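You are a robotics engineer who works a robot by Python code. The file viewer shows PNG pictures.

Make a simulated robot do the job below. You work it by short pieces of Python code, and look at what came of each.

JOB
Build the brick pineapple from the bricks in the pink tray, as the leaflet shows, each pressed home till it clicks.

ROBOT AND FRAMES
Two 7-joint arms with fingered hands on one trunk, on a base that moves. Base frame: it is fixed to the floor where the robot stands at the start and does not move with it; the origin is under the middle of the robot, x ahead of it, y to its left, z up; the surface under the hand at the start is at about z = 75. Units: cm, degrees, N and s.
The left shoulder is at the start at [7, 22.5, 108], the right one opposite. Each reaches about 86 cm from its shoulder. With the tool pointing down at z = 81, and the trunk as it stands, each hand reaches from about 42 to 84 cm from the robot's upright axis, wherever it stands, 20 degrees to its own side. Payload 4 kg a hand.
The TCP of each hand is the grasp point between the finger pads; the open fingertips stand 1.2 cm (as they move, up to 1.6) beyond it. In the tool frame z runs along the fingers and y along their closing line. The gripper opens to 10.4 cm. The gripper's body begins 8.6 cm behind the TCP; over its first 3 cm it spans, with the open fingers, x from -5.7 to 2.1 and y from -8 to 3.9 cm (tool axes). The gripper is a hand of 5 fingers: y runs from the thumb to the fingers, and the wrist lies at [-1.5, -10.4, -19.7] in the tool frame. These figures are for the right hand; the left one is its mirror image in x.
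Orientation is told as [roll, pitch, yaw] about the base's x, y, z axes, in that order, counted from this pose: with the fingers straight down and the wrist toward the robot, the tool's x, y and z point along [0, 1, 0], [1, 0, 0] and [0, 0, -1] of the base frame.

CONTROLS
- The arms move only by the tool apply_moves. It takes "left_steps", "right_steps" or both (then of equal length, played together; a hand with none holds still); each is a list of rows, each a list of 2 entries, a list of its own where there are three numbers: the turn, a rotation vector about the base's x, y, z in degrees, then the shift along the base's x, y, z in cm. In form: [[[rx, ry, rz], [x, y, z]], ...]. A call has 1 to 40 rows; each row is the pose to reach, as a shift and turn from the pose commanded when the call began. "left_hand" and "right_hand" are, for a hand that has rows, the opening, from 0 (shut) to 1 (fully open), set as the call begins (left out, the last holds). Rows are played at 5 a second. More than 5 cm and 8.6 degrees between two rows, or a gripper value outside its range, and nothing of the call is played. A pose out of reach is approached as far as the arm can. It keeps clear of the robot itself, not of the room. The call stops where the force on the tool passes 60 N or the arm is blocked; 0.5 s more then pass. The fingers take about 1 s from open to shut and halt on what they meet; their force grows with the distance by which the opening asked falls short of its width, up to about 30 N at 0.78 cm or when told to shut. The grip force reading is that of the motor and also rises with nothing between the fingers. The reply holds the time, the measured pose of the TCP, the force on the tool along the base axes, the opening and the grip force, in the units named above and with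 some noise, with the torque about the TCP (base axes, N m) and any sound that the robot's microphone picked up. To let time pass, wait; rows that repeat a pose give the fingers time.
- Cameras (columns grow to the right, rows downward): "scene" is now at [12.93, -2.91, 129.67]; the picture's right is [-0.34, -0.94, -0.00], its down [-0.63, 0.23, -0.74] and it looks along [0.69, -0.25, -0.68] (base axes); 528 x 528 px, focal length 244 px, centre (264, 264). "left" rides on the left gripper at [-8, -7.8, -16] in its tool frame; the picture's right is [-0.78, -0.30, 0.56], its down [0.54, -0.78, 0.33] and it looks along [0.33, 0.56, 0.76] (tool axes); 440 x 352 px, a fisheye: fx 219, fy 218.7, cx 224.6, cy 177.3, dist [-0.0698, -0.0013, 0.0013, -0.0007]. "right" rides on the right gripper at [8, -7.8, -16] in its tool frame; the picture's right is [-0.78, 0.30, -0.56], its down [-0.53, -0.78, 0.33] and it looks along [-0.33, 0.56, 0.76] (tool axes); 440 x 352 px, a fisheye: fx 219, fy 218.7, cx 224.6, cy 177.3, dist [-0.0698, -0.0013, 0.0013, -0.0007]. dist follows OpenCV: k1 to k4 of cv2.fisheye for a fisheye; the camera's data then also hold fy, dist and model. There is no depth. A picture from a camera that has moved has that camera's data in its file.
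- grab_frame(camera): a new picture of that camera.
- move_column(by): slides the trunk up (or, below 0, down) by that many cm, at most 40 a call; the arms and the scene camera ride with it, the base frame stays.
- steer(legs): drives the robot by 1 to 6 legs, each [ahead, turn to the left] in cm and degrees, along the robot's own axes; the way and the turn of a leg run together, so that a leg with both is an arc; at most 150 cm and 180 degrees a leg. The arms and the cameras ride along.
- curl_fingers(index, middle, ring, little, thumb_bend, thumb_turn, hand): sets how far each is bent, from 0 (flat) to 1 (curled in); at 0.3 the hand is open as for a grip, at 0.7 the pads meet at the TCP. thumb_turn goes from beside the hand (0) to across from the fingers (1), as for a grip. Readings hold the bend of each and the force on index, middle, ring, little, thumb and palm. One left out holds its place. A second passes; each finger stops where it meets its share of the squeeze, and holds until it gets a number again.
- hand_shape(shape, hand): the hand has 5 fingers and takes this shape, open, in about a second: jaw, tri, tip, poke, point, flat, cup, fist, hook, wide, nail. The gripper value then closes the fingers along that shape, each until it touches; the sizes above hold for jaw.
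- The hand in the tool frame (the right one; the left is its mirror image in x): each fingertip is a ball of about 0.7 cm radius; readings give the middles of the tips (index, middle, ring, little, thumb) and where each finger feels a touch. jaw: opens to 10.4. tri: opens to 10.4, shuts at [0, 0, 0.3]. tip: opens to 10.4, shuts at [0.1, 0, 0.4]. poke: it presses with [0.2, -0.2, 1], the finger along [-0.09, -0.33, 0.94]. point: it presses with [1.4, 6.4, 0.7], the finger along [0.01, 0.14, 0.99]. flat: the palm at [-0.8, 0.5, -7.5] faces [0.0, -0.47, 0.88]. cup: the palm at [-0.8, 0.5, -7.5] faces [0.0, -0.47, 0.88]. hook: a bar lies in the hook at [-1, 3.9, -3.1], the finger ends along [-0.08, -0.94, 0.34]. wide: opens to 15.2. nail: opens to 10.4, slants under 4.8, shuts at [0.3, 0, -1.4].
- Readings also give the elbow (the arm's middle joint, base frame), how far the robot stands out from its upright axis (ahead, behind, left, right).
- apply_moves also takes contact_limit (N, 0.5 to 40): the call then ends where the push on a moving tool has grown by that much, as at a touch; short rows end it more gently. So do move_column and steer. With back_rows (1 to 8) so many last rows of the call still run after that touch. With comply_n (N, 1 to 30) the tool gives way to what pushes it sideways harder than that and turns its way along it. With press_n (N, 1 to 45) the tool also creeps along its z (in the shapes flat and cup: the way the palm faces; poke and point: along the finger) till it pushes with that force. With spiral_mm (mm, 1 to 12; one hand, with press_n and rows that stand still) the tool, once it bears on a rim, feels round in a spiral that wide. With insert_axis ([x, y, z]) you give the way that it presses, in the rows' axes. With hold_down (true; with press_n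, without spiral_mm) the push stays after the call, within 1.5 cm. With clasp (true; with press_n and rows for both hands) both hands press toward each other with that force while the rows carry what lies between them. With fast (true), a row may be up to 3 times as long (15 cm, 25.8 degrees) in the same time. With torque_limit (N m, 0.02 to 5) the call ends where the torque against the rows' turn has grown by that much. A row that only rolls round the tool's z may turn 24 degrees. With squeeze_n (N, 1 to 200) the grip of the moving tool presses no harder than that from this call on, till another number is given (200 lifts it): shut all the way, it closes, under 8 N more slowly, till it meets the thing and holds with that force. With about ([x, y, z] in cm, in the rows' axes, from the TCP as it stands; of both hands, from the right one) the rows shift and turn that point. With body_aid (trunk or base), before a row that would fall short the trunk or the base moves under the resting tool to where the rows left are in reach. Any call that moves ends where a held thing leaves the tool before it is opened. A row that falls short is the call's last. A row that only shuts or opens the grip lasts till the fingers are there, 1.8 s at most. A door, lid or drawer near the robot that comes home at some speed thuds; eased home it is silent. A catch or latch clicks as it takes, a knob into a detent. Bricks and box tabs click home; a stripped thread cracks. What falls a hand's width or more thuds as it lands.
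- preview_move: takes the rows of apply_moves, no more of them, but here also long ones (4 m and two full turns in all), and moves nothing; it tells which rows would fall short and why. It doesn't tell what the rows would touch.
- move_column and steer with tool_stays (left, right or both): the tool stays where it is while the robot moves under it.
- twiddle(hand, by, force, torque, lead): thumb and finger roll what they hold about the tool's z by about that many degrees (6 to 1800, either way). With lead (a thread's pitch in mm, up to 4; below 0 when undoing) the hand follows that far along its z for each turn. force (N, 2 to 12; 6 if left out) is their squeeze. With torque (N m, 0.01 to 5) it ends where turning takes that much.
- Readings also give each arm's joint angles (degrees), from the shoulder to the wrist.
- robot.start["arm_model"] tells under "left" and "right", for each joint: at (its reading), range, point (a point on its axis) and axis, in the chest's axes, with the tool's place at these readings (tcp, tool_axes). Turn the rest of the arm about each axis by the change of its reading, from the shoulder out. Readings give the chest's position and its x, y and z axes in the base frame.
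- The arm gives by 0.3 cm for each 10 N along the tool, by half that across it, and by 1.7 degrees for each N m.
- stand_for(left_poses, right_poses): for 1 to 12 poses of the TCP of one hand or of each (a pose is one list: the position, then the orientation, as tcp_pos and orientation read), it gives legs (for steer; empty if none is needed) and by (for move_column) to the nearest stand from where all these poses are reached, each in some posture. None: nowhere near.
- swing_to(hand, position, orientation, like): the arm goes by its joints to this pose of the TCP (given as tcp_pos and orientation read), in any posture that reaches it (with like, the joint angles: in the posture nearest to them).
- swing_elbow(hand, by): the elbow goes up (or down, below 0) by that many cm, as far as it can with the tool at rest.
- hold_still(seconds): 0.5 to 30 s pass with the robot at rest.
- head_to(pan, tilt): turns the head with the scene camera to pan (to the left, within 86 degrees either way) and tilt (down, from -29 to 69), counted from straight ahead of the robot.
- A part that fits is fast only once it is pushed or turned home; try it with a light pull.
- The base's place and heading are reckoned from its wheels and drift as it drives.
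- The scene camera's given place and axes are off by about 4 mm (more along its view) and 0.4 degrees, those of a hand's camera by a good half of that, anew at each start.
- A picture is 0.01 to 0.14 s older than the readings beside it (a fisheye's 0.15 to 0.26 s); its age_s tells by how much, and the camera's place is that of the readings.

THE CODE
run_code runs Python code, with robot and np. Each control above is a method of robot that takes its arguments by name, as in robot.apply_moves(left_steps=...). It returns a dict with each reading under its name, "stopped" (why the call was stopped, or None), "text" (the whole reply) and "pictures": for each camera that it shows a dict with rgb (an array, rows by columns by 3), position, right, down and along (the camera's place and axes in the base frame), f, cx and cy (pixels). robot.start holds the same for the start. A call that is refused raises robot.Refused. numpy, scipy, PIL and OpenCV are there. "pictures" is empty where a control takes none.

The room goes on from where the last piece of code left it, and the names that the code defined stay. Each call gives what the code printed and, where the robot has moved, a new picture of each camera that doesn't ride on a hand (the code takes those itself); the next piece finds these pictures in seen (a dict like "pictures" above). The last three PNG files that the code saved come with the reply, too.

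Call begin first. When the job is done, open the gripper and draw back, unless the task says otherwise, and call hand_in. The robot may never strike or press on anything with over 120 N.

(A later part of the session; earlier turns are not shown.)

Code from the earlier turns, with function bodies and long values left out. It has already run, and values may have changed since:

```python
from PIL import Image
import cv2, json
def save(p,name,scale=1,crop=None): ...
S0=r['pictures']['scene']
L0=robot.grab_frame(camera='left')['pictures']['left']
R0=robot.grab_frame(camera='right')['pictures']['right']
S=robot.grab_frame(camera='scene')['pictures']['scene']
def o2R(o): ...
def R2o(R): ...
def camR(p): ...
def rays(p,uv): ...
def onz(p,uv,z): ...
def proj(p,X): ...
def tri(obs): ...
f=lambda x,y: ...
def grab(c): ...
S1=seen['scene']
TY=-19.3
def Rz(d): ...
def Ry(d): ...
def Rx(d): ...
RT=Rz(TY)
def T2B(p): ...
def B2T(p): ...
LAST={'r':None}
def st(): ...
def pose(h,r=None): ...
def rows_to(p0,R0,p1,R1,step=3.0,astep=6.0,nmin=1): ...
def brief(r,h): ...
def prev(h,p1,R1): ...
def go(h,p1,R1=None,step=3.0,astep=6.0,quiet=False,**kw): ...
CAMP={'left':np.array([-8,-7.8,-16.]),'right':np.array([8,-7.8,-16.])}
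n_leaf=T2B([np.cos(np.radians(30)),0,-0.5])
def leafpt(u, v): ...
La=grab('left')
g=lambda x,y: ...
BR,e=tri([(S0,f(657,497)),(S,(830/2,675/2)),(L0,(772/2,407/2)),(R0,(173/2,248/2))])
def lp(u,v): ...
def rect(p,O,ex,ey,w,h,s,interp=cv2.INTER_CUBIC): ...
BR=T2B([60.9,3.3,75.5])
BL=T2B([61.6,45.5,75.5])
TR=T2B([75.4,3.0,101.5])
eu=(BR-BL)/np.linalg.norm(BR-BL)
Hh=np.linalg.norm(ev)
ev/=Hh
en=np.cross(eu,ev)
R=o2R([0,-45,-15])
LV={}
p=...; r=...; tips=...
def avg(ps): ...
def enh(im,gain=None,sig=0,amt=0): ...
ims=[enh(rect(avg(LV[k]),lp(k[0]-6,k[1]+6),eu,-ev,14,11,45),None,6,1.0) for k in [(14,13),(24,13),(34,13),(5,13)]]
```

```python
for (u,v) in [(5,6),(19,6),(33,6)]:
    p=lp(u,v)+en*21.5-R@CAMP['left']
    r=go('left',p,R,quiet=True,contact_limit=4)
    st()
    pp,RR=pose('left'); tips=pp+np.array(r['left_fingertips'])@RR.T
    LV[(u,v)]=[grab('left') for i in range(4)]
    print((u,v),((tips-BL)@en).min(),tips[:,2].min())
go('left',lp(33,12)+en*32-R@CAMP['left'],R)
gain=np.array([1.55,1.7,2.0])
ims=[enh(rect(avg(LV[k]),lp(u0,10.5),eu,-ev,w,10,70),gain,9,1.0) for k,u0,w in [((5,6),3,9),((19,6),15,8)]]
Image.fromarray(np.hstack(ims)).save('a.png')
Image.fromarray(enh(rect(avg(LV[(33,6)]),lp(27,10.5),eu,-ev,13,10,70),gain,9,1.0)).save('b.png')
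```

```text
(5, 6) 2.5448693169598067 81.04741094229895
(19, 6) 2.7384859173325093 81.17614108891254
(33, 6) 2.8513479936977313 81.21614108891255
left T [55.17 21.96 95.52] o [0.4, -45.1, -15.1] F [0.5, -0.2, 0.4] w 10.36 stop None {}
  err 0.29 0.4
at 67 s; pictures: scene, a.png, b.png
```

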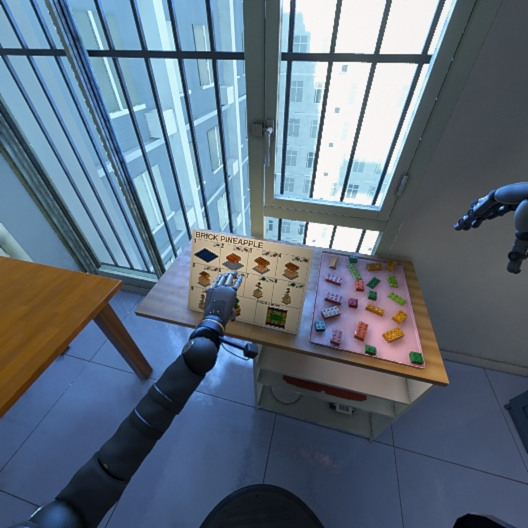

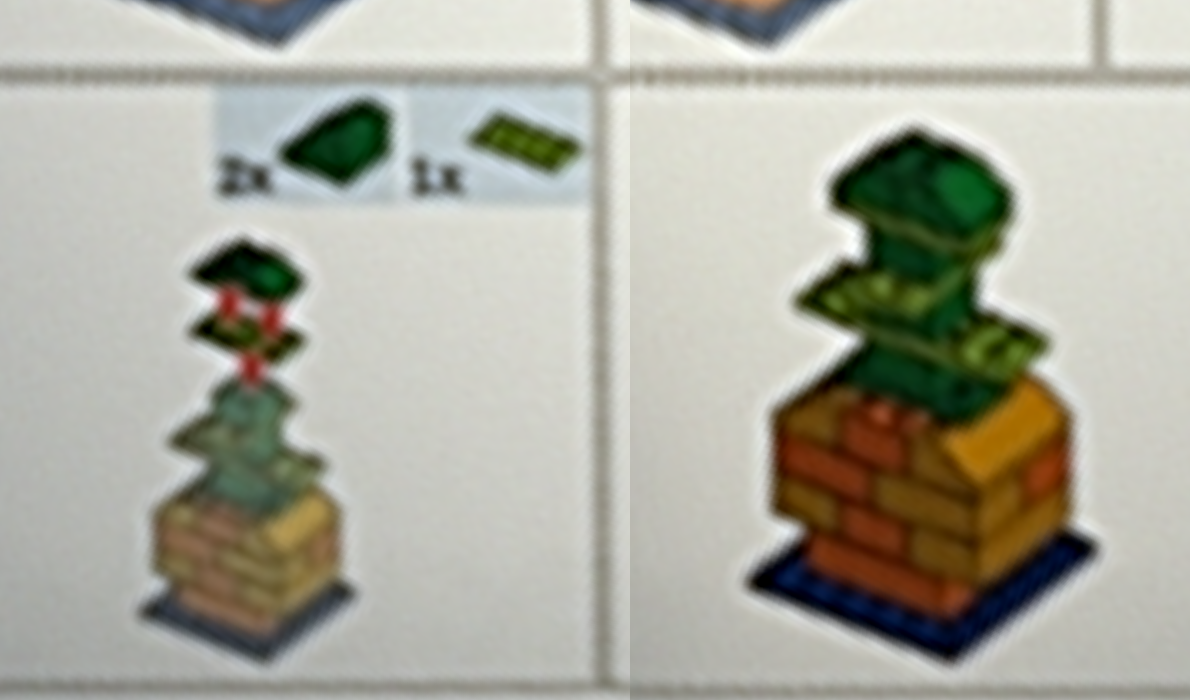

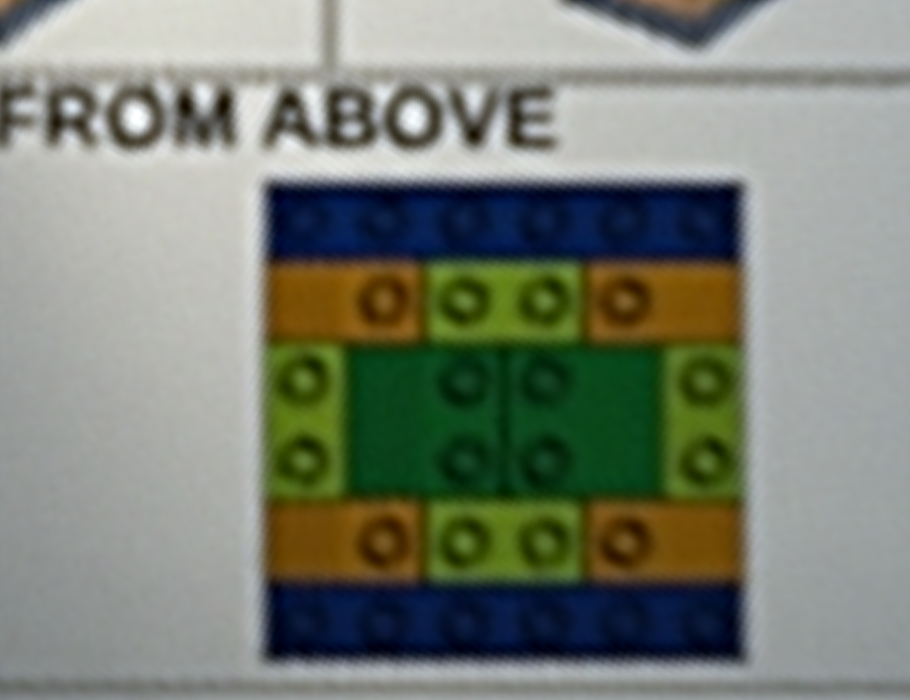

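```python
go('left',np.array([48,22,118.]),o2R([0,0,0]))
robot.head_to(pan=-50,tilt=10)
def setgrip(h,v,n=1,**kw):
    r=robot.apply_moves(**{h+'_steps':[[[0,0,0],[0,0,0]]]*n,h+'_hand':float(v)},**kw); LAST['r']=r; return r
rowsim=[]
for sh in ['jaw','tri','tip','nail']:
    r=robot.hand_shape(shape=sh,hand='right')
    ims=[]
    for v in [1,0.75,0.6,0.45,0.3]:
        r=setgrip('right',v,2)
        print(sh,v,r['right_width'],r['right_fingertips'],r['right_bend'])
        if v in(0.6,0.3):
            s=grab('scene'); c=proj(s,r['right_tcp_pos'])[0].astype(int)
            ims.append(cv2.resize(s['rgb'][c[1]-100:c[1]+25,c[0]-60:c[0]+65],(310,310),interpolation=cv2.INTER_CUBIC))
            s=grab('right'); ims.append(cv2.resize(s['rgb'][120:320,150:350],(310,310),interpolation=cv2.INTER_CUBIC))
    rowsim.append(np.hstack(ims))
Image.fromarray(enh(np.vstack(rowsim),1.3)).save('a.png')
```

```text
left T [ 37.82  36.79 118.3 ] o [0.0, -0.1, 0.2] F [0.1, 0.3, -0.2] w 10.36 stop None {}
  err 0.4 0.2
jaw 1 10.33 [[0.52, 5.81, 0.24], [-1.17, 5.96, 0.41], [-2.79, 5.87, 0.03], [-4.25, 5.68, -1.88], [-0.06, -5.9, 0.15]] [0.3, 0.3, 0.3, 0.3, 0.3, 0.97]
jaw 0.75 7.78 [[0.52, 4.58, 0.39], [-1.11, 4.61, 0.38], [-2.71, 4.65, 0.07], [-4.19, 4.67, -1.39], [0.06, -4.65, 0.31]] [0.4, 0.4, 0.4, 0.4, 0.4, 0.99]
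jaw 0.6 6.2 [[0.64, 3.78, 0.39], [-1.09, 3.72, 0.42], [-2.65, 3.84, 0.08], [-4.17, 4.13, -1.2], [-0.04, -3.89, 0.24]] [0.46, 0.46, 0.46, 0.46, 0.46, 0.99]
jaw 0.45 4.67 [[0.61, 2.97, 0.4], [-1.12, 3.07, 0.38], [-2.76, 3.11, 0.0], [-4.19, 3.35, -1.15], [-0.04, -3.1, 0.3]] [0.52, 0.52, 0.52, 0.52, 0.52, 1.0]
jaw 0.3 3.09 [[0.67, 2.38, 0.43], [-1.11, 2.35, 0.41], [-2.7, 2.33, 0.01], [-4.4, 2.58, -1.19], [-0.02, -2.34, 0.36]] [0.58, 0.58, 0.58, 0.57, 0.59, 1.0]
tri 1 9.81 [[0.88, 5.73, 0.15], [-0.81, 5.86, 0.34], [-2.46, -0.71, -5.71], [-3.56, -0.86, -6.13], [0.07, -6.02, 0.19]] [0.3, 0.3, 0.95, 0.96, 0.34, 0.97]
tri 0.75 7.59 [[0.85, 4.62, 0.44], [-0.83, 4.62, 0.37], [-2.49, -0.63, -5.55], [-3.61, -0.78, -6.19], [-0.08, -4.69, 0.25]] [0.4, 0.4, 0.95, 0.96, 0.41, 0.99]
tri 0.6 6.09 [[0.87, 3.9, 0.4], [-0.87, 3.76, 0.47], [-2.49, -0.63, -5.55], [-3.5, -0.85, -6.1], [0.0, -3.91, 0.33]] [0.46, 0.46, 0.95, 0.96, 0.47, 1.0]
tri 0.45 4.63 [[0.85, 3.0, 0.42], [-0.89, 3.0, 0.38], [-2.49, -0.63, -5.55], [-3.69, -0.75, -6.21], [-0.05, -3.0, 0.32]] [0.52, 0.52, 0.95, 0.96, 0.51, 1.0]
tri 0.3 3.02 [[0.81, 2.29, 0.34], [-0.9, 2.3, 0.39], [-2.49, -0.63, -5.55], [-3.62, -0.81, -6.22], [-0.01, -2.3, 0.24]] [0.58, 0.58, 0.95, 0.96, 0.58, 1.0]
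tip 1 9.74 [[0.05, 5.88, 0.16], [-0.9, -0.38, -4.74], [-2.49, -0.63, -5.55], [-3.62, -0.81, -6.22], [0.01, -6.01, 0.19]] [0.31, 0.93, 0.95, 0.96, 0.33, 0.97]
tip 0.75 7.92 [[0.02, 4.61, 0.41], [-0.9, -0.38, -4.74], [-2.49, -0.63, -5.55], [-3.62, -0.81, -6.22], [0.0, -4.69, 0.28]] [0.39, 0.93, 0.95, 0.96, 0.4, 0.99]
tip 0.6 6.35 [[-0.01, 3.69, 0.37], [-0.9, -0.38, -4.74], [-2.49, -0.63, -5.55], [-3.69, -0.87, -6.1], [-0.01, -3.89, 0.31]] [0.45, 0.93, 0.95, 0.96, 0.46, 1.0]
tip 0.45 4.51 [[-0.02, 2.97, 0.44], [-0.9, -0.38, -4.74], [-2.49, -0.63, -5.55], [-3.58, -0.8, -6.23], [-0.06, -3.11, 0.36]] [0.51, 0.93, 0.95, 0.96, 0.53, 1.0]
tip 0.3 3.08 [[0.04, 2.21, 0.51], [-0.9, -0.38, -4.74], [-2.49, -0.63, -5.55], [-3.58, -0.8, -6.23], [-0.01, -2.33, 0.34]] [0.58, 0.93, 0.95, 0.96, 0.58, 1.0]
nail 1 9.91 [[-0.02, 5.82, 0.14], [-0.9, -0.38, -4.74], [-2.49, -0.63, -5.55], [-3.58, -0.8, -6.23], [-0.02, -5.91, 0.18]] [0.3, 0.93, 0.95, 0.96, 0.33, 0.97]
nail 0.75 7.2 [[-0.04, 3.89, 0.6], [-0.91, -0.44, -4.8], [-2.46, -0.66, -5.66], [-3.71, -0.78, -6.34], [0.02, -4.08, 0.29]] [0.45, 0.94, 0.96, 0.97, 0.43, 1.0]
nail 0.6 6.18 [[-0.03, 3.77, -0.31], [-0.88, -0.36, -4.73], [-2.53, -0.59, -5.52], [-3.7, -0.82, -6.25], [-0.2, -3.91, -0.39]] [0.49, 0.93, 0.95, 0.96, 0.38, 1.0]
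nail 0.45 4.63 [[0.19, 3.04, -1.39], [-0.88, -0.36, -4.73], [-2.53, -0.59, -5.52], [-3.62, -0.73, -6.11], [0.19, -3.1, -1.37]] [0.61, 0.93, 0.95, 0.96, 0.39, 1.0]
nail 0.3 3.15 [[0.14, 2.27, -1.39], [-0.88, -0.36, -4.73], [-2.53, -0.59, -5.52], [-3.57, -0.74, -6.18], [0.1, -2.34, -1.48]] [0.7, 0.93, 0.95, 0.96, 0.5, 1.0]
at 98 s; pictures: scene, a.png
```

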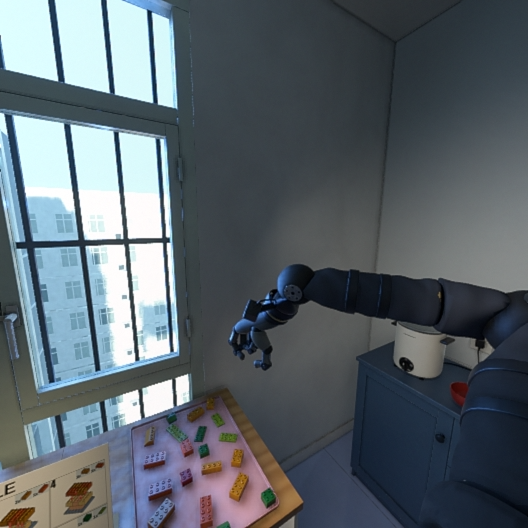

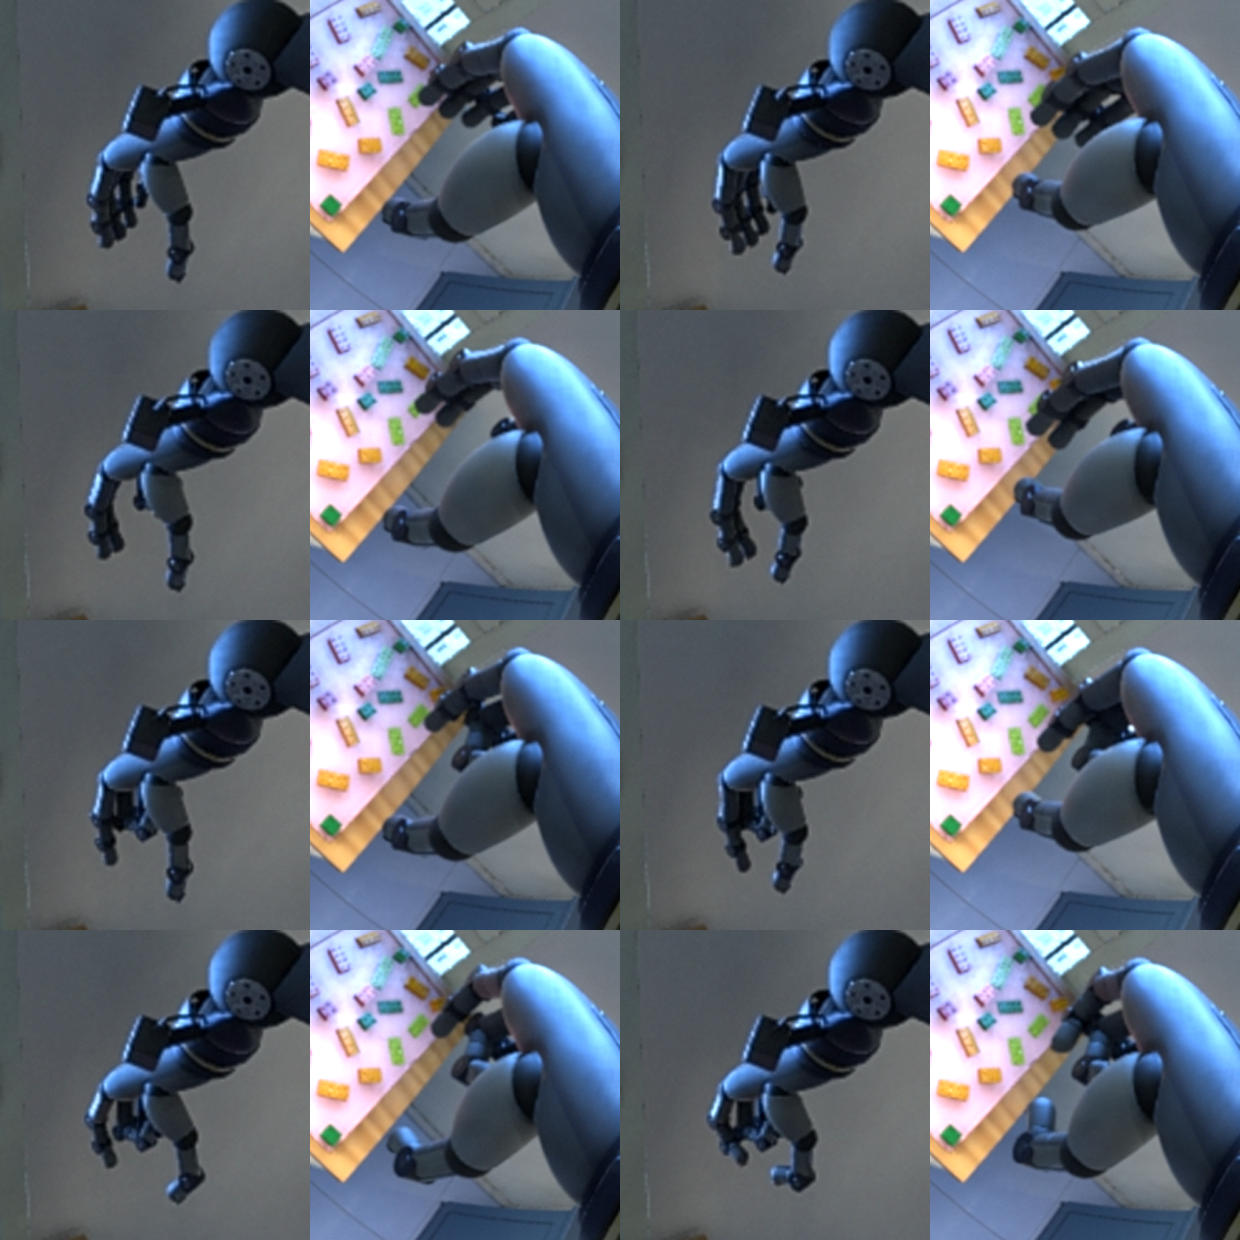

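```python
robot.hand_shape(shape='tri',hand='right'); st()
go('right',np.array([36,-36,124.]),o2R([0,0,10]))
robot.head_to(pan=0,tilt=45)
def drive_to(aT,bT,headT,back=False):
    r=st(); x,y,h=r['robot x, y, heading']
    t=T2B([aT,bT,0]); d=t[:2]-[x,y]; dist=np.linalg.norm(d); ang=np.degrees(np.arctan2(d[1],d[0]))
    w=lambda a:(a+180)%360-180
    if back: ang=w(ang+180); dist=-dist
    legs=[[0,float(w(ang-h))],[float(dist),0],[0,float(w(headT+TY-ang))]]
    print(legs)
    r=robot.steer(legs=legs); LAST['r']=r
    x,y,h=r['robot x, y, heading']; print('at T',B2T([x,y,0])[:2],h-TY,r['stopped'],r['stands out'])
    return r
r=drive_to(27,42,0)
```

```text
right T [ 45.77 -22.03 124.16] o [0.2, -0.1, 10.0] F [0.3, 0.0, -0.4] w 9.85 stop None {}
  err 0.2 0.2
[[0, 38.16819075291059], [49.73371138559098, 0], [0, -57.36819075291059]]
at T [26.81 41.86] -0.8999999999999986 None [55.6, 27.0, 52.2, 59.3]
at 111 s; pictures: scene
```

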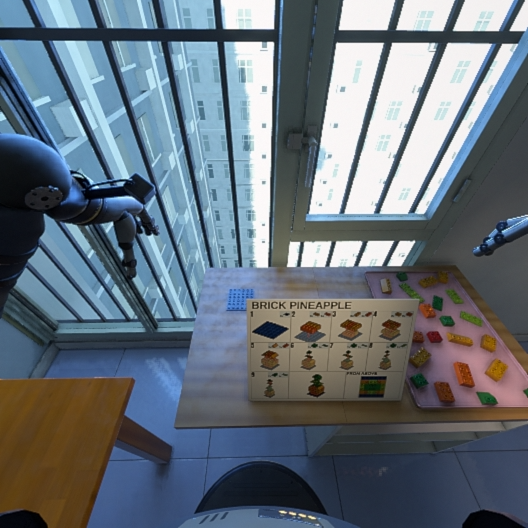

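```python
S2=seen['scene']; save(S2,'a.png',10,(200,265,300,335))
print(B2T(onz(S2,[(175,427),(207,268),(248,401),(402,399),(133,377)],75)))
print(B2T(onz(S2,[(248,299),(420,299)],101.5)))
print(B2T(onz(S2,[(230,288),(253,288),(226,310)],75.5)))
r=st(); print(r['text'])
for yaw in (-27,-60,-117):
    print(yaw,prev('left',T2B([96,48,80]),o2R([0,0,yaw])))
```

```text
[[ 55.63  65.16  75.  ]
 [112.84  65.74  75.  ]
 [ 61.53  46.51  75.  ]
 [ 61.59   3.78  75.  ]
 [ 68.29  80.62  75.  ]]
[[ 76.5   45.83 101.5 ]
 [ 76.07   4.07 101.5 ]]
[[101.39  54.94  75.5 ]
 [101.3   45.97  75.5 ]
 [ 91.19  55.48  75.5 ]]
t: 111.7
left_tcp_pos: [92.27, 35.74, 118.19]
left_orientation: [-0.1, 0.3, -19.5]
left_contact_force: [-1.0, 0.3, 0.7]
left_mean force: [-0.56, 0.2, 0.31]
left_wrist_torque: [-0.01, -0.01, -0.05]
left_width: 10.36
left_gripper_force: 0.0
left_shape: jaw
left_bend: [0.3, 0.3, 0.3, 0.3, 0.3, 0.97]
left_finger forces: [0.1, 0.1, 0.0, 0.0, 0.1, 0.0]
left_fingertips: [[-0.63, 5.78, 0.3], [1.11, 5.9, 0.38], [2.78, 6.05, 0.01], [4.34, 5.69, -1.96], [0.0, -5.88, 0.14]]
left_joint angles: [58.0, 43.2, -28.3, 127.1, 54.1, -115.0, 49.6]
left_elbow: [81.62, 63.08, 116.36]
right_tcp_pos: [61.43, -14.9, 124.11]
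right_orientation: [0.2, -0.2, -9.6]
right_contact_force: [-0.9, 0.2, -0.2]
right_mean force: [-0.18, 0.02, -0.16]
right_wrist_torque: [0.02, -0.01, 0.02]
right_width: 9.85
right_gripper_force: 0.1
right_shape: tri
right_bend: [0.3, 0.3, 0.95, 0.96, 0.16, 0.97]
right_finger forces: [0.0, 0.1, 0.1, 0.0, 0.1, 0.1]
right_fingertips: [[0.89, 5.82, 0.32], [-0.79, 5.99, 0.4], [-2.53, -0.59, -5.52], [-3.57, -0.74, -6.18], [-0.01, -5.95, 0.1]]
right_joint angles: [43.4, 120.0, -21.8, 131.9, 111.6, -57.8, 19.1]
right_elbow: [19.91, -16.66, 140.99]
trunk travel left (down, up): [-77.6, 16.4]
robot x, y, heading: [39.14, 30.65, -20.1]
stands out: [55.6, 27.0, 52.2, 59.3]
chest position: [39.8, 31.0, 128.02]
chest axes: [[0.9413, -0.3377, -0.0002], [0.3377, 0.9413, -0.0001], [0.0002, 0.0, 1.0]]
head pan, tilt: [-0.1, 45.0]
-27 every row is in reach
left fingertips at the last pose, as now bent (base frame): [[111.4, 10.4, 79.8], [112.3, 11.9, 79.7], [113.2, 13.3, 80.1], [113.6, 14.8, 82.0], [101.3, 16.3, 79.9]]
-60 every row is in reach
left fingertips at the last pose, as now bent (base frame): [[108.9, 8.2, 79.8], [110.4, 9.0, 79.7], [112.0, 9.8, 80.1], [113.1, 10.8, 82.0], [103.6, 18.7, 79.9]]
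-117 left hand would fall short: row 12, 13 (row 12: the arm is stretched; short by 2.4 cm and 5.0 degrees; no clear posture reaches the last pose from here; it does with the base 10.0 cm ahead and 0.0 to the left and the trunk moved by -15.0; with body_aid the robot looks for a place from which the rows are in reach)
left fingertips at the last pose, as now bent (base frame): [[103.4, 8.7, 79.8], [104.8, 7.8, 79.7], [106.3, 6.9, 80.1], [107.8, 6.5, 82.0], [109.2, 18.8, 79.9]]
at 112 s; pictures: scene, a.png
```

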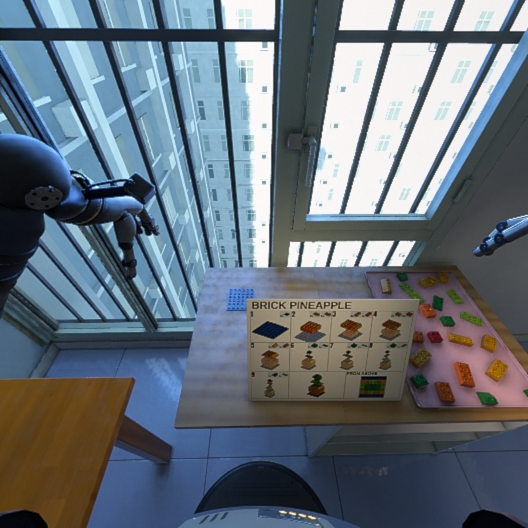

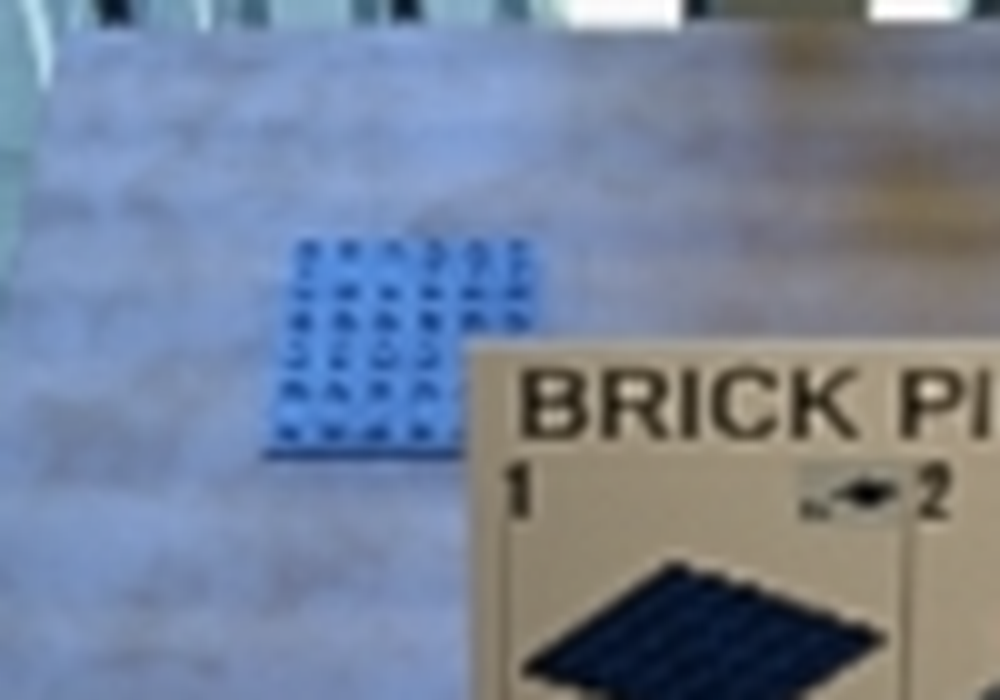

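```python
LEAF=dict(BL=np.array([61.5,46.3,75.3]),BR=np.array([61.3,3.6,75.3]),TL=np.array([76.3,46.0,101.6]))
def leafdist(P):
    P=np.atleast_2d(P); O=LEAF['BL'];U=LEAF['BR']-O;V=LEAF['TL']-O
    s=np.clip((P-O)@U/(U@U),0,1);t=np.clip((P-O)@V/(V@V),0,1)
    return np.linalg.norm(P-(O+s[:,None]*U+t[:,None]*V),axis=1)
WR={'right':np.array([-1.5,-10.4,-19.7]),'left':np.array([1.5,-10.4,-19.7])}
def armclear(h,r=None):
    r=r or LAST['r']; p,R=pose(h,r); w=B2T(p+R@WR[h]); e=B2T(r[h+'_elbow']); c=B2T(p+R@CAMP[h])
    t=np.linspace(0,1,30)[:,None]
    print(h,'elbow',e,'wrist',w,'forearm-leaf %.1f cam-leaf %.1f hand-leaf %.1f'%(leafdist(w+t*(e-w)).min(),leafdist(c)[0],leafdist(w+t*(B2T(p)-w)).min()),'q',r[h+'_joint angles'])
def oT(yaw,pitch=0,roll=0): return RT@o2R([roll,pitch,yaw])
robot.hand_shape(shape='tri',hand='left'); 
r=robot.move_column(by=-8); st()
go('left',T2B([92,56,108]),oT(0)); armclear('left')
go('left',T2B([96,54,95]),oT(0)); armclear('left')
go('left',T2B([96.3,52,86]),oT(0)); armclear('left')
st(); P1=grab('left'); save(P1,'l.png',2.5)
```

```text
left T [ 91.97  55.98 107.93] o [0.0, 0.3, -19.5] F [-0.4, 0.2, 0.6] w 10.19 stop None {}
  err 0.08 0.4
left elbow [ 63.74  78.79 113.75] wrist [ 81.67  57.52 127.68] forearm-leaf 28.2 cam-leaf 23.8 hand-leaf 19.6 q [75.5, 28.2, -54.0, 89.5, 46.4, -93.7, 45.3]
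left T [95.99 54.12 94.98] o [0.1, -0.2, -19.0] F [-0.5, 1.2, 1.0] w 10.19 stop None {}
  err 0.12 0.4
left elbow [ 63.19  76.13 108.04] wrist [ 85.51  55.53 114.65] forearm-leaf 18.3 cam-leaf 15.1 hand-leaf 16.9 q [65.5, 23.3, -59.6, 78.2, 36.6, -77.4, 46.0]
left T [96.24 51.82 85.98] o [0.0, -0.1, -19.8] F [-0.4, -0.2, -0.1] w 10.19 stop None {}
  err 0.19 0.5
left elbow [ 62.45  73.89 104.94] wrist [ 85.82  53.41 105.66] forearm-leaf 12.5 cam-leaf 12.1 hand-leaf 12.7 q [59.7, 19.1, -63.5, 70.6, 31.2, -67.5, 48.3]
at 120 s; pictures: scene, l.png
```

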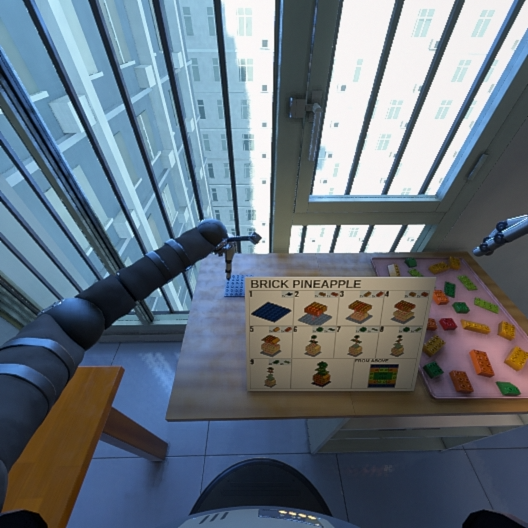

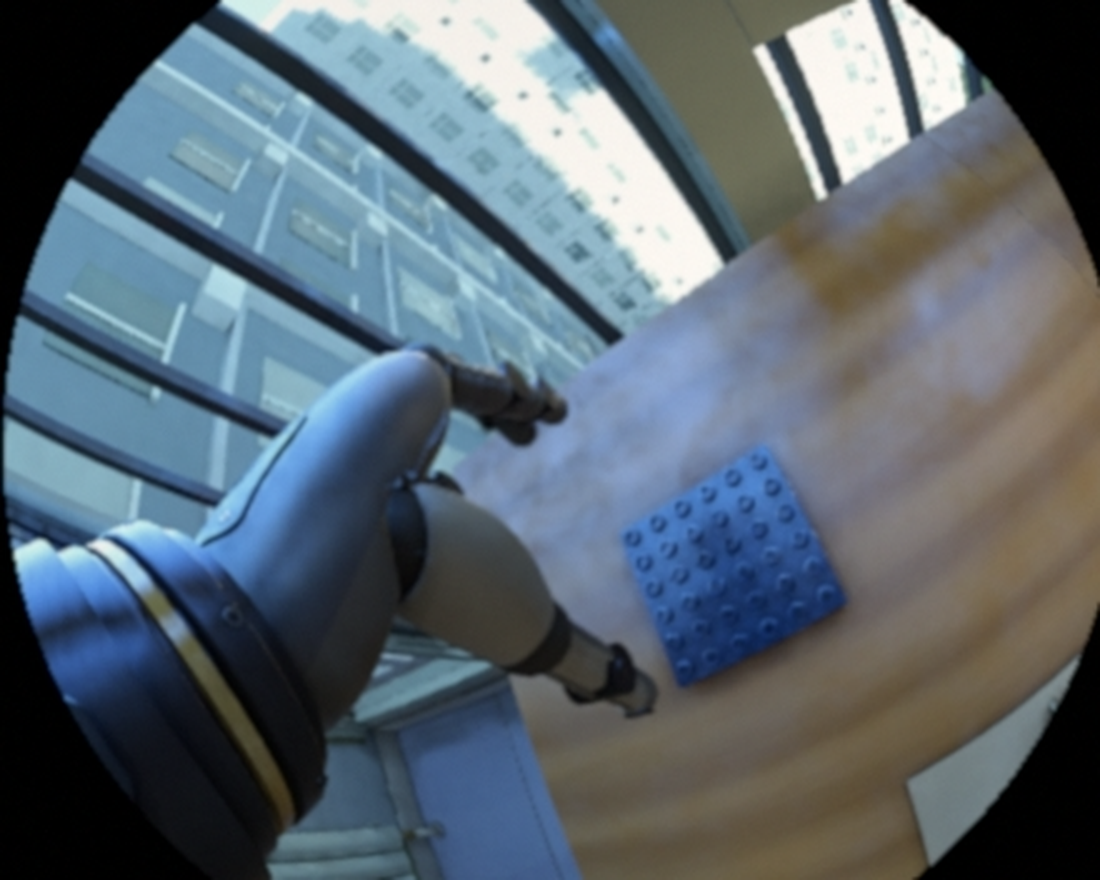

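```python
eA=T2B([1,0,0]); eB=T2B([0,1,0]); eZ=np.array([0,0,1.])
def top(p,a,b,z,w=14,h=14,s=40,grid=True,gain=None):
    # image: up=+a, left=+b, centre (a,b)
    im=rect(p,T2B([a+h/2,b+w/2,z]),-eB,-eA,w,h,s)
    im=enh(im,gain if gain is not None else 1.0).copy()
    if grid:
        for aa in range(int(np.ceil(a-h/2)),int(a+h/2)+1):
            y=int((a+h/2-aa)*s); cv2.line(im,(0,y),(8,y),(255,255,255),1)
            if aa%2==0: cv2.putText(im,str(aa),(10,y+4),0,0.4,(255,255,255),1)
        for bb in range(int(np.ceil(b-w/2)),int(b+w/2)+1):
            x=int((b+w/2-bb)*s); cv2.line(im,(x,0),(x,8),(255,255,255),1)
            if bb%2==0: cv2.putText(im,str(bb),(x-8,22),0,0.4,(255,255,255),1)
    return im
def gav(c,n=3): return avg([grab(c) for i in range(n)])
P1=gav('left')
go('left',T2B([96.3,62,81]),oT(0),contact_limit=5); armclear('left'); st()
P2=gav('left')
go('left',T2B([96.3,52,80]),oT(0),contact_limit=5); armclear('left'); st()
P3=gav('left')
Image.fromarray(np.hstack([top(p,96.3,50.5,75.3,s=32,gain=1.5) for p in (P1,P2,P3)])).save('a.png')
save({'rgb':enh(P3['rgb'],1.4)},'l.png',5,(170,130,350,300))
```

```text
left T [96.46 62.14 81.19] o [0.0, -0.1, -19.1] F [0.4, 0.2, -0.7] w 10.19 stop None {}
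  err 0.29 0.2
left elbow [ 59.49  79.22 103.7 ] wrist [ 86.02  63.61 100.87] forearm-leaf 20.1 cam-leaf 15.4 hand-leaf 20.1 q [54.8, 29.2, -62.6, 68.9, 35.2, -56.7, 41.7]
left T [96.29 51.81 79.68] o [0.1, -0.1, -19.1] F [-0.3, -0.1, -0.7] w 10.19 stop None {}
  err 0.37 0.2
left elbow [ 61.43  72.03 102.3 ] wrist [85.85 53.24 99.36] forearm-leaf 11.7 cam-leaf 13.6 hand-leaf 12.2 q [55.0, 16.4, -64.0, 63.5, 26.9, -60.2, 49.0]
at 130 s; pictures: scene, a.png, l.png
```

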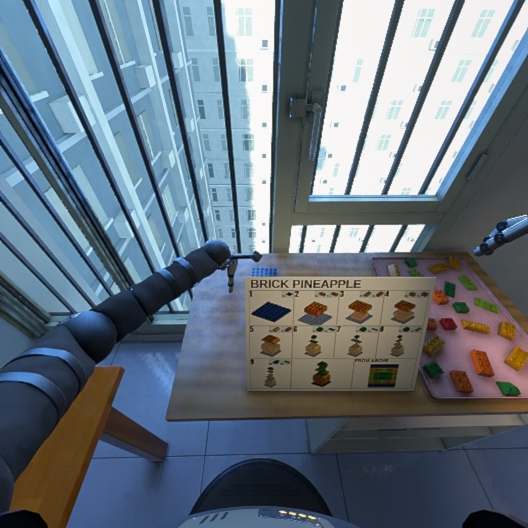

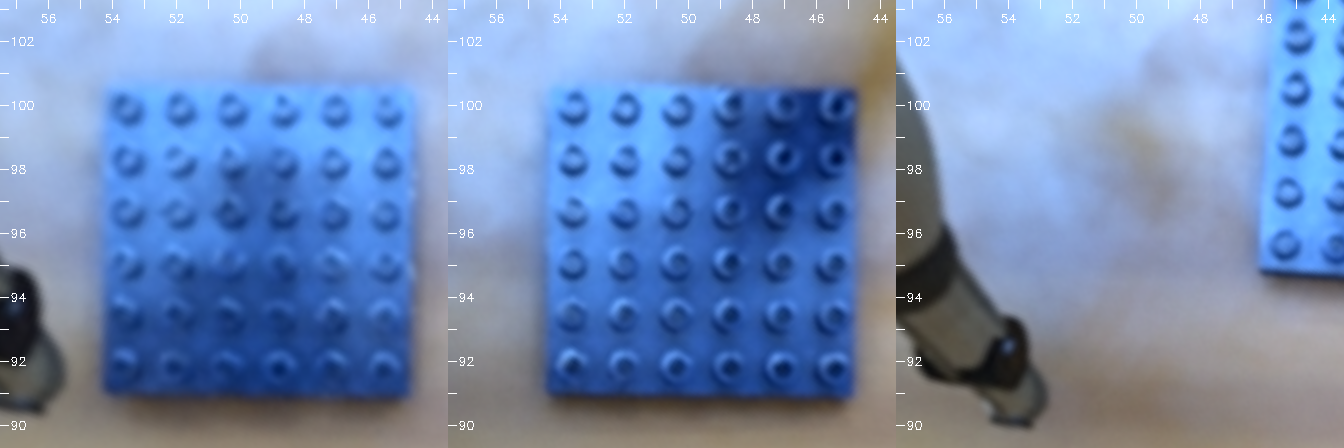

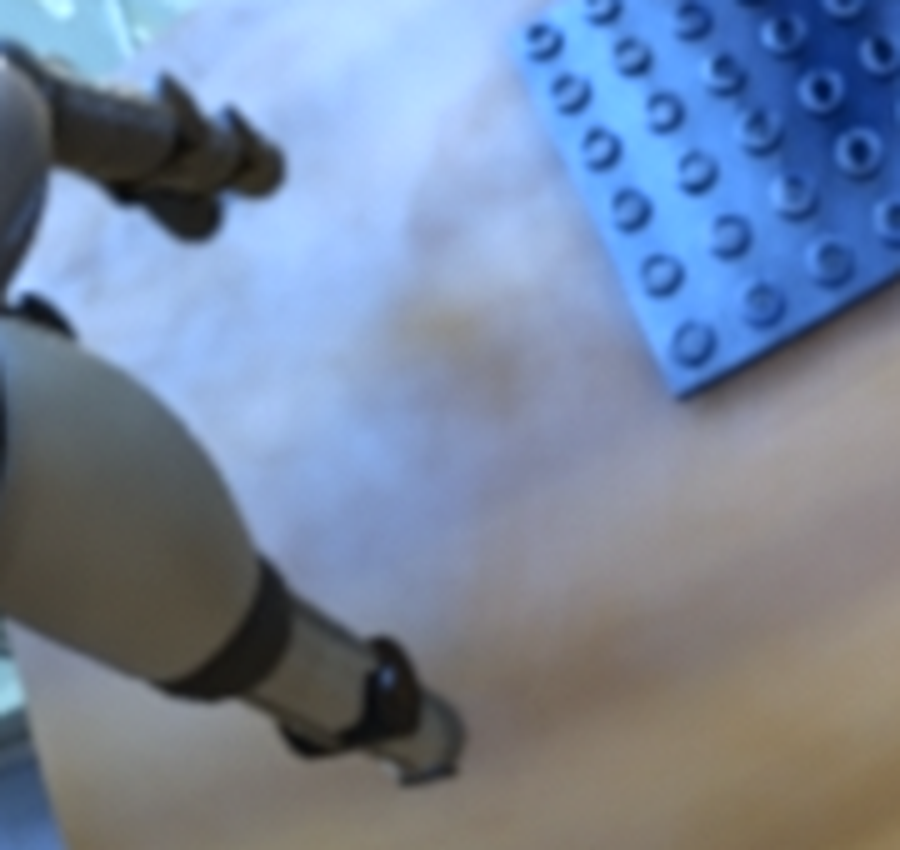

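```python
r=robot.hold_still(seconds=2); print({k:r[k] for k in r if k not in('pictures','text') and not k.startswith('right')})
P4=gav('left')
go('left',T2B([98,52,86]),oT(0),contact_limit=5); armclear('left'); st()
P5=gav('left')
Image.fromarray(np.hstack([top(p,99.5,41.5,75.3,s=32,gain=1.5) for p in (P3,P4,P5)])).save('a.png')
save({'rgb':enh(P5['rgb'],1.2)},'l.png',2.5)
```

```text
{'stopped': None, 't': 132.4, 'left_tcp_pos': [108.0, 17.07, 79.71], 'left_orientation': [0.0, -0.1, -19.1], 'left_contact_force': [-0.5, -0.6, -0.6], 'left_mean force': [-0.09, -0.03, -0.11], 'left_wrist_torque': [0.01, 0.02, 0.0], 'left_width': 10.19, 'left_gripper_force': 0.0, 'left_shape': 'tri', 'left_bend': [0.31, 0.3, 0.95, 0.96, 0.3, 0.97], 'left_finger forces': [0.0, 0.1, 0.0, 0.0, 0.0, 0.0], 'left_fingertips': [[-0.83, 5.76, 0.25], [0.89, 5.85, 0.38], [2.46, -0.78, -5.42], [3.59, -0.7, -6.07], [-0.05, -6.02, 0.24]], 'left_joint angles': [55.0, 16.4, -64.0, 63.5, 26.9, -60.2, 49.0], 'left_elbow': [82.17, 48.01, 102.15], 'trunk travel left (down, up)': [-69.6, 24.4], 'robot x, y, heading': [39.14, 30.65, -20.1], 'stands out': [76.5, 27.0, 38.1, 59.4], 'chest position': [39.63, 30.97, 120.08], 'chest axes': [[0.9412, -0.3377, -0.0001], [0.3377, 0.9412, 0.0001], [0.0001, -0.0002, 1.0]], 'head pan, tilt': [-0.1, 45.0]}
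left T [97.84 52.09 86.04] o [0.0, -0.1, -19.6] F [-0.3, -0.4, 0.5] w 10.19 stop None {}
  err 0.18 0.3
left elbow [ 63.31  72.83 105.39] wrist [ 87.42  53.64 105.72] forearm-leaf 13.5 cam-leaf 13.7 hand-leaf 14.1 q [61.0, 17.3, -63.2, 65.6, 32.1, -65.6, 46.0]
at 136 s; pictures: scene, a.png, l.png
```

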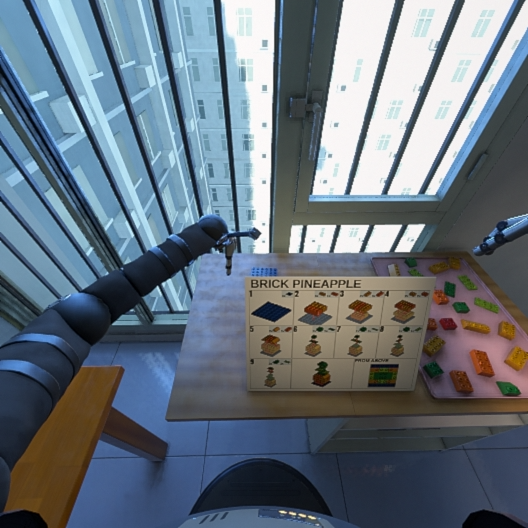

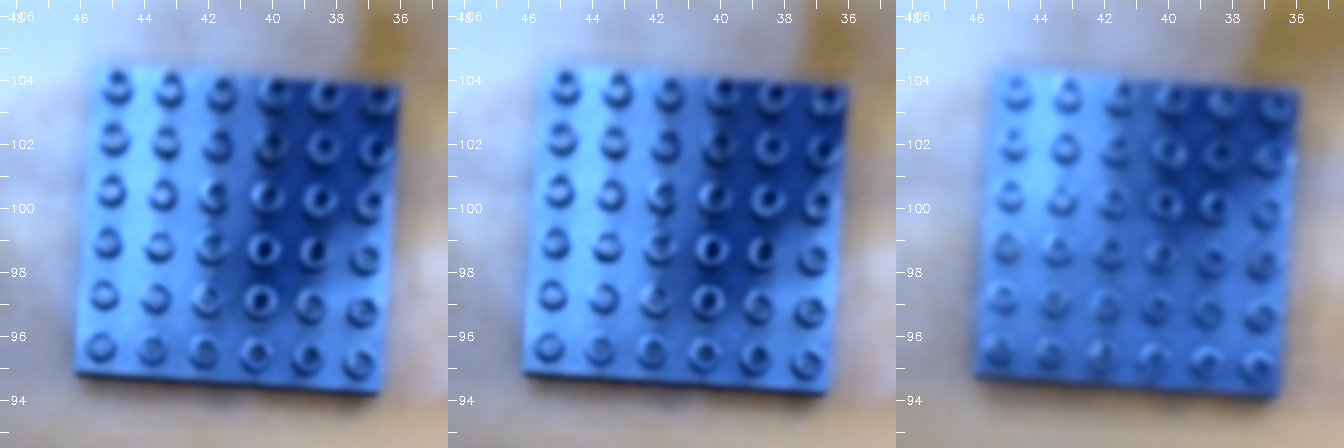

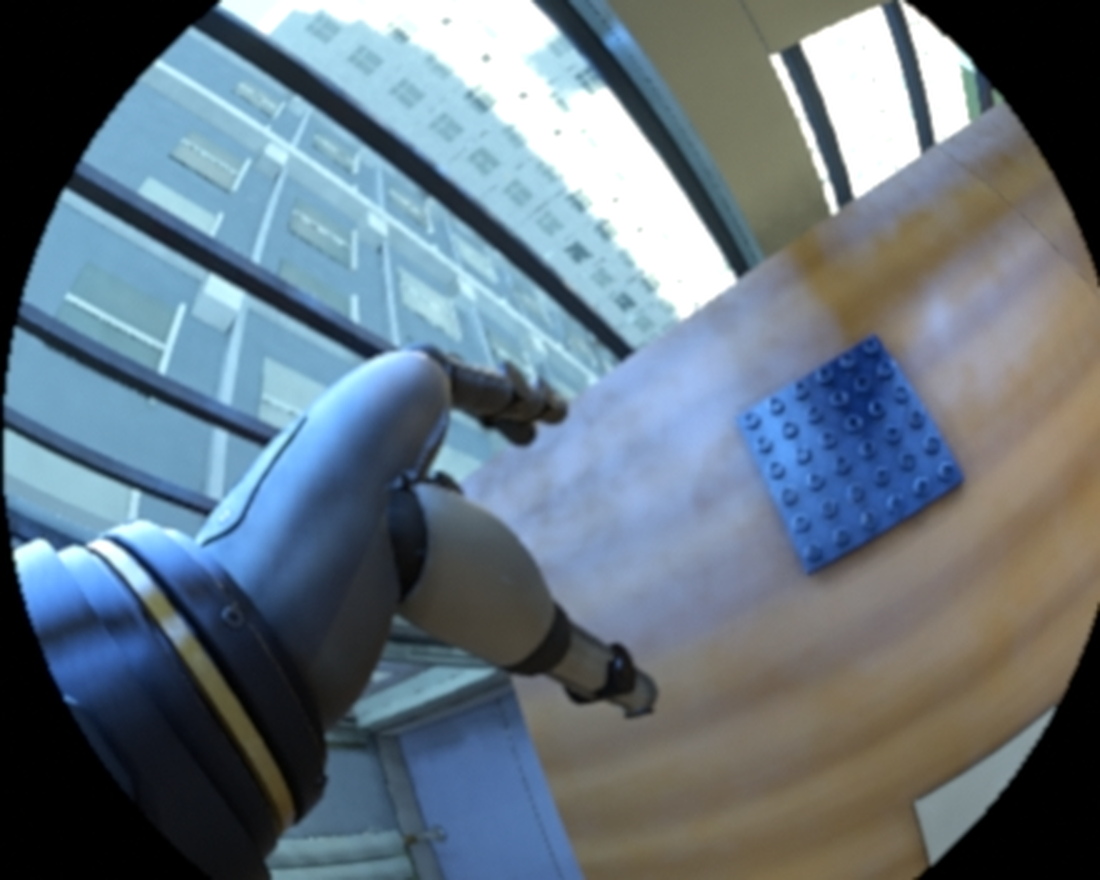

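```python
go('left',T2B([94,54,88]),oT(-20))
robot.hand_shape(shape='poke',hand='left')
r=robot.steer(legs=[[5,0]]); print(r['stopped'],r['robot x, y, heading'])
r=robot.move_column(by=-4); st()
go('left',T2B([98,50,84]),oT(-45)); armclear('left')
go('left',T2B([99.4,43,81]),oT(-50),contact_limit=5); armclear('left'); r=st()
print(r['left_fingertips'])
P6=gav('left')
Image.fromarray(np.hstack([top(p,99.5,41.5,75.5,s=40,gain=1.5) for p in (P6,)])).save('a.png')
save({'rgb':enh(P6['rgb'],1.2)},'l.png',2)
```

```text
left T [94.03 53.74 87.96] o [-0.1, 0.4, -39.3] F [-0.2, -1.0, 0.8] w 10.19 stop None {}
  err 0.27 0.4
None [44.42, 29.41, -19.7]
left T [97.96 50.13 84.02] o [0.0, 0.2, -64.1] F [0.1, -0.5, -0.1] w 0.02 stop None {}
  err 0.14 0.3
left elbow [ 66.82  77.   102.38] wrist [ 91.68  58.48 103.76] forearm-leaf 19.3 cam-leaf 11.3 hand-leaf 19.8 q [60.9, 25.2, -61.7, 72.5, 64.1, -58.5, -5.8]
left T [99.3  42.94 80.96] o [0.0, -0.1, -69.4] F [1.0, 0.1, -0.7] w 0.02 stop None {}
  err 0.12 0.1
left elbow [ 68.6   70.55 101.21] wrist [ 93.75  51.91 100.64] forearm-leaf 15.2 cam-leaf 12.7 hand-leaf 18.5 q [61.4, 13.0, -63.0, 58.5, 64.5, -54.5, -13.7]
[[-0.25, 0.11, 0.35], [0.92, -0.42, -4.7], [2.49, -0.76, -5.52], [3.81, -0.84, -6.21], [-0.69, -0.24, -4.09]]
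at 148 s; pictures: scene, a.png, l.png
```

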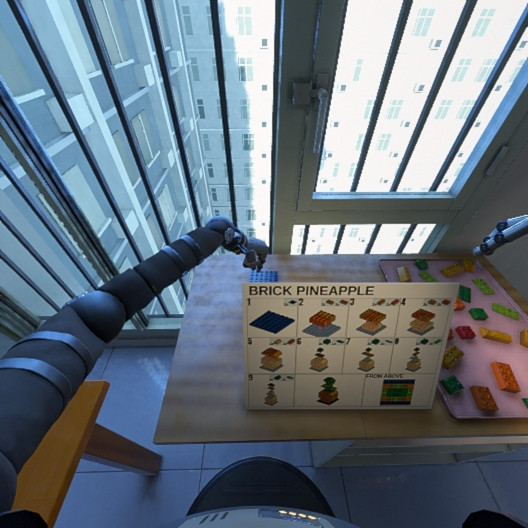

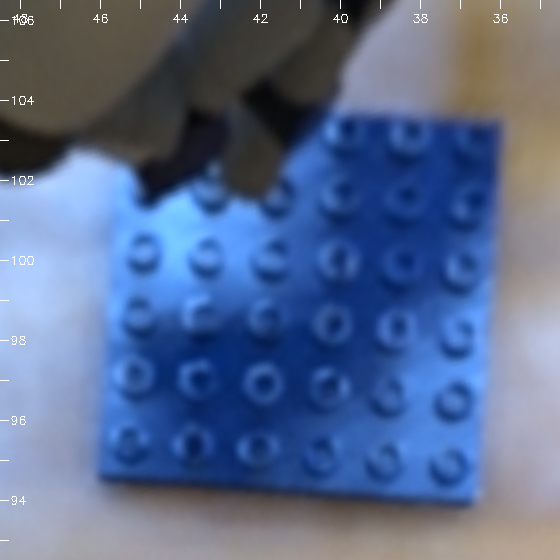

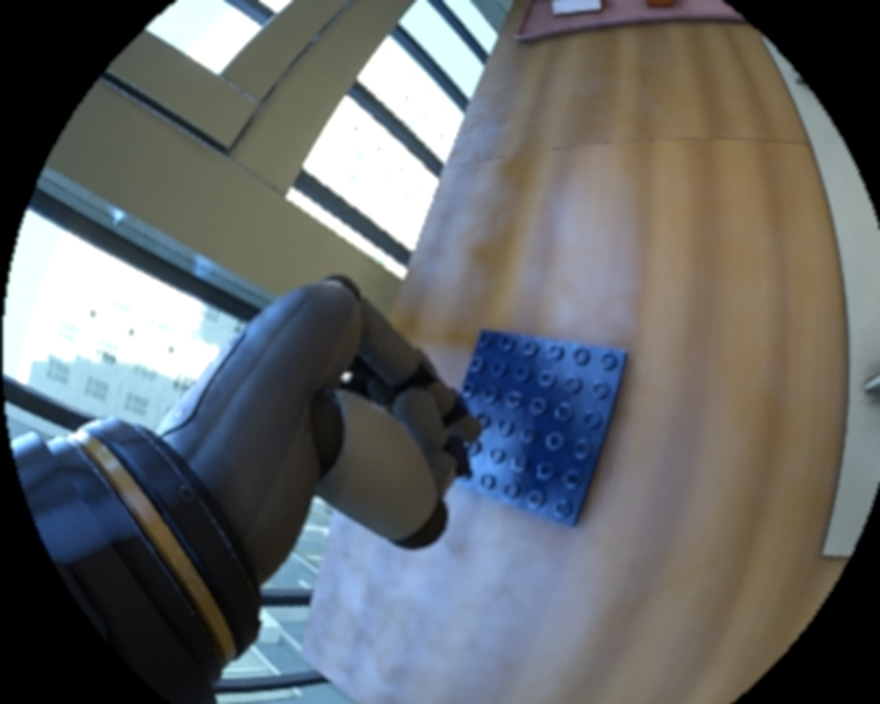

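```python
def tipsT(h,r=None):
    r=r or LAST['r']; p,R=pose(h,r); return B2T(p+np.array(r[h+'_fingertips'])@R.T)
def rel(h,dT,n=None,rot=(0,0,0),step=0.4,**kw):
    d=T2B(dT); rv=T2B(rot); n=n or max(1,int(np.ceil(np.linalg.norm(d)/step)))
    rows=[[list(map(float,rv*i/n)),list(map(float,d*i/n))] for i in range(1,n+1)]
    r=robot.apply_moves(**{h+'_steps':rows},**kw); LAST['r']=r; return r
R=oT(-50)
go('left',T2B([99.05,41.0,78.3])-R@np.array([-0.25,0.11,0.35]),R,contact_limit=3); armclear('left')
r=rel('left',[0,0,-3],step=0.15,contact_limit=2); brief(r,'left'); r=st(); print(tipsT('left')[0],r['left_mean force'],r['left_finger forces'])
```

```text
left T [99.18 41.3  78.76] o [0.0, -0.1, -69.4] F [-0.1, -1.0, -0.6] w 0.02 stop None {}
  err 0.12 0.1
left elbow [ 68.68  68.69 100.48] wrist [93.64 50.27 98.44] forearm-leaf 13.9 cam-leaf 13.6 hand-leaf 18.1 q [60.2, 9.8, -63.6, 54.4, 63.4, -51.9, -14.6]
left T [99.44 41.39 76.67] o [0.0, -0.2, -69.4] F [-0.3, 0.6, 0.2] w 0.02 stop stopped in row 16 (left hand): the force on the tool changed by as much as was asked; the commanded pose now lies on the row's line, as far along as the tool got {}
[99.31 41.23 76.37] [0.12, 0.1, 0.47] [0.6, 0.0, 0.0, 0.0, 0.1, 0.0]
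at 154 s; pictures: scene
```

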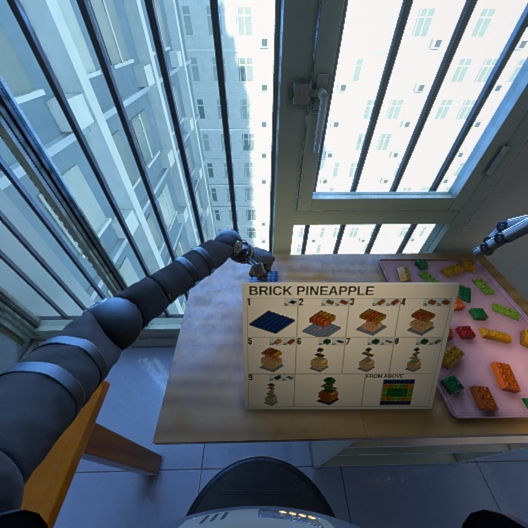

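```python
r=rel('left',[-3,4,0],step=0.5,press_n=2); brief(r,'left'); r=st(); print(tipsT('left')[0],r['left_mean force'])
P7=gav('left')
Image.fromarray(np.hstack([top(p,96.5,45,75.6,s=40,gain=1.5) for p in (P7,)])).save('a.png')
```

```text
left T [96.4  45.41 76.76] o [0.0, -0.1, -69.4] F [-0.6, -0.3, 0.5] w 0.02 stop None {}
[96.22 45.2  76.41] [-0.05, 0.11, -0.09]
at 157 s; pictures: scene, a.png
```

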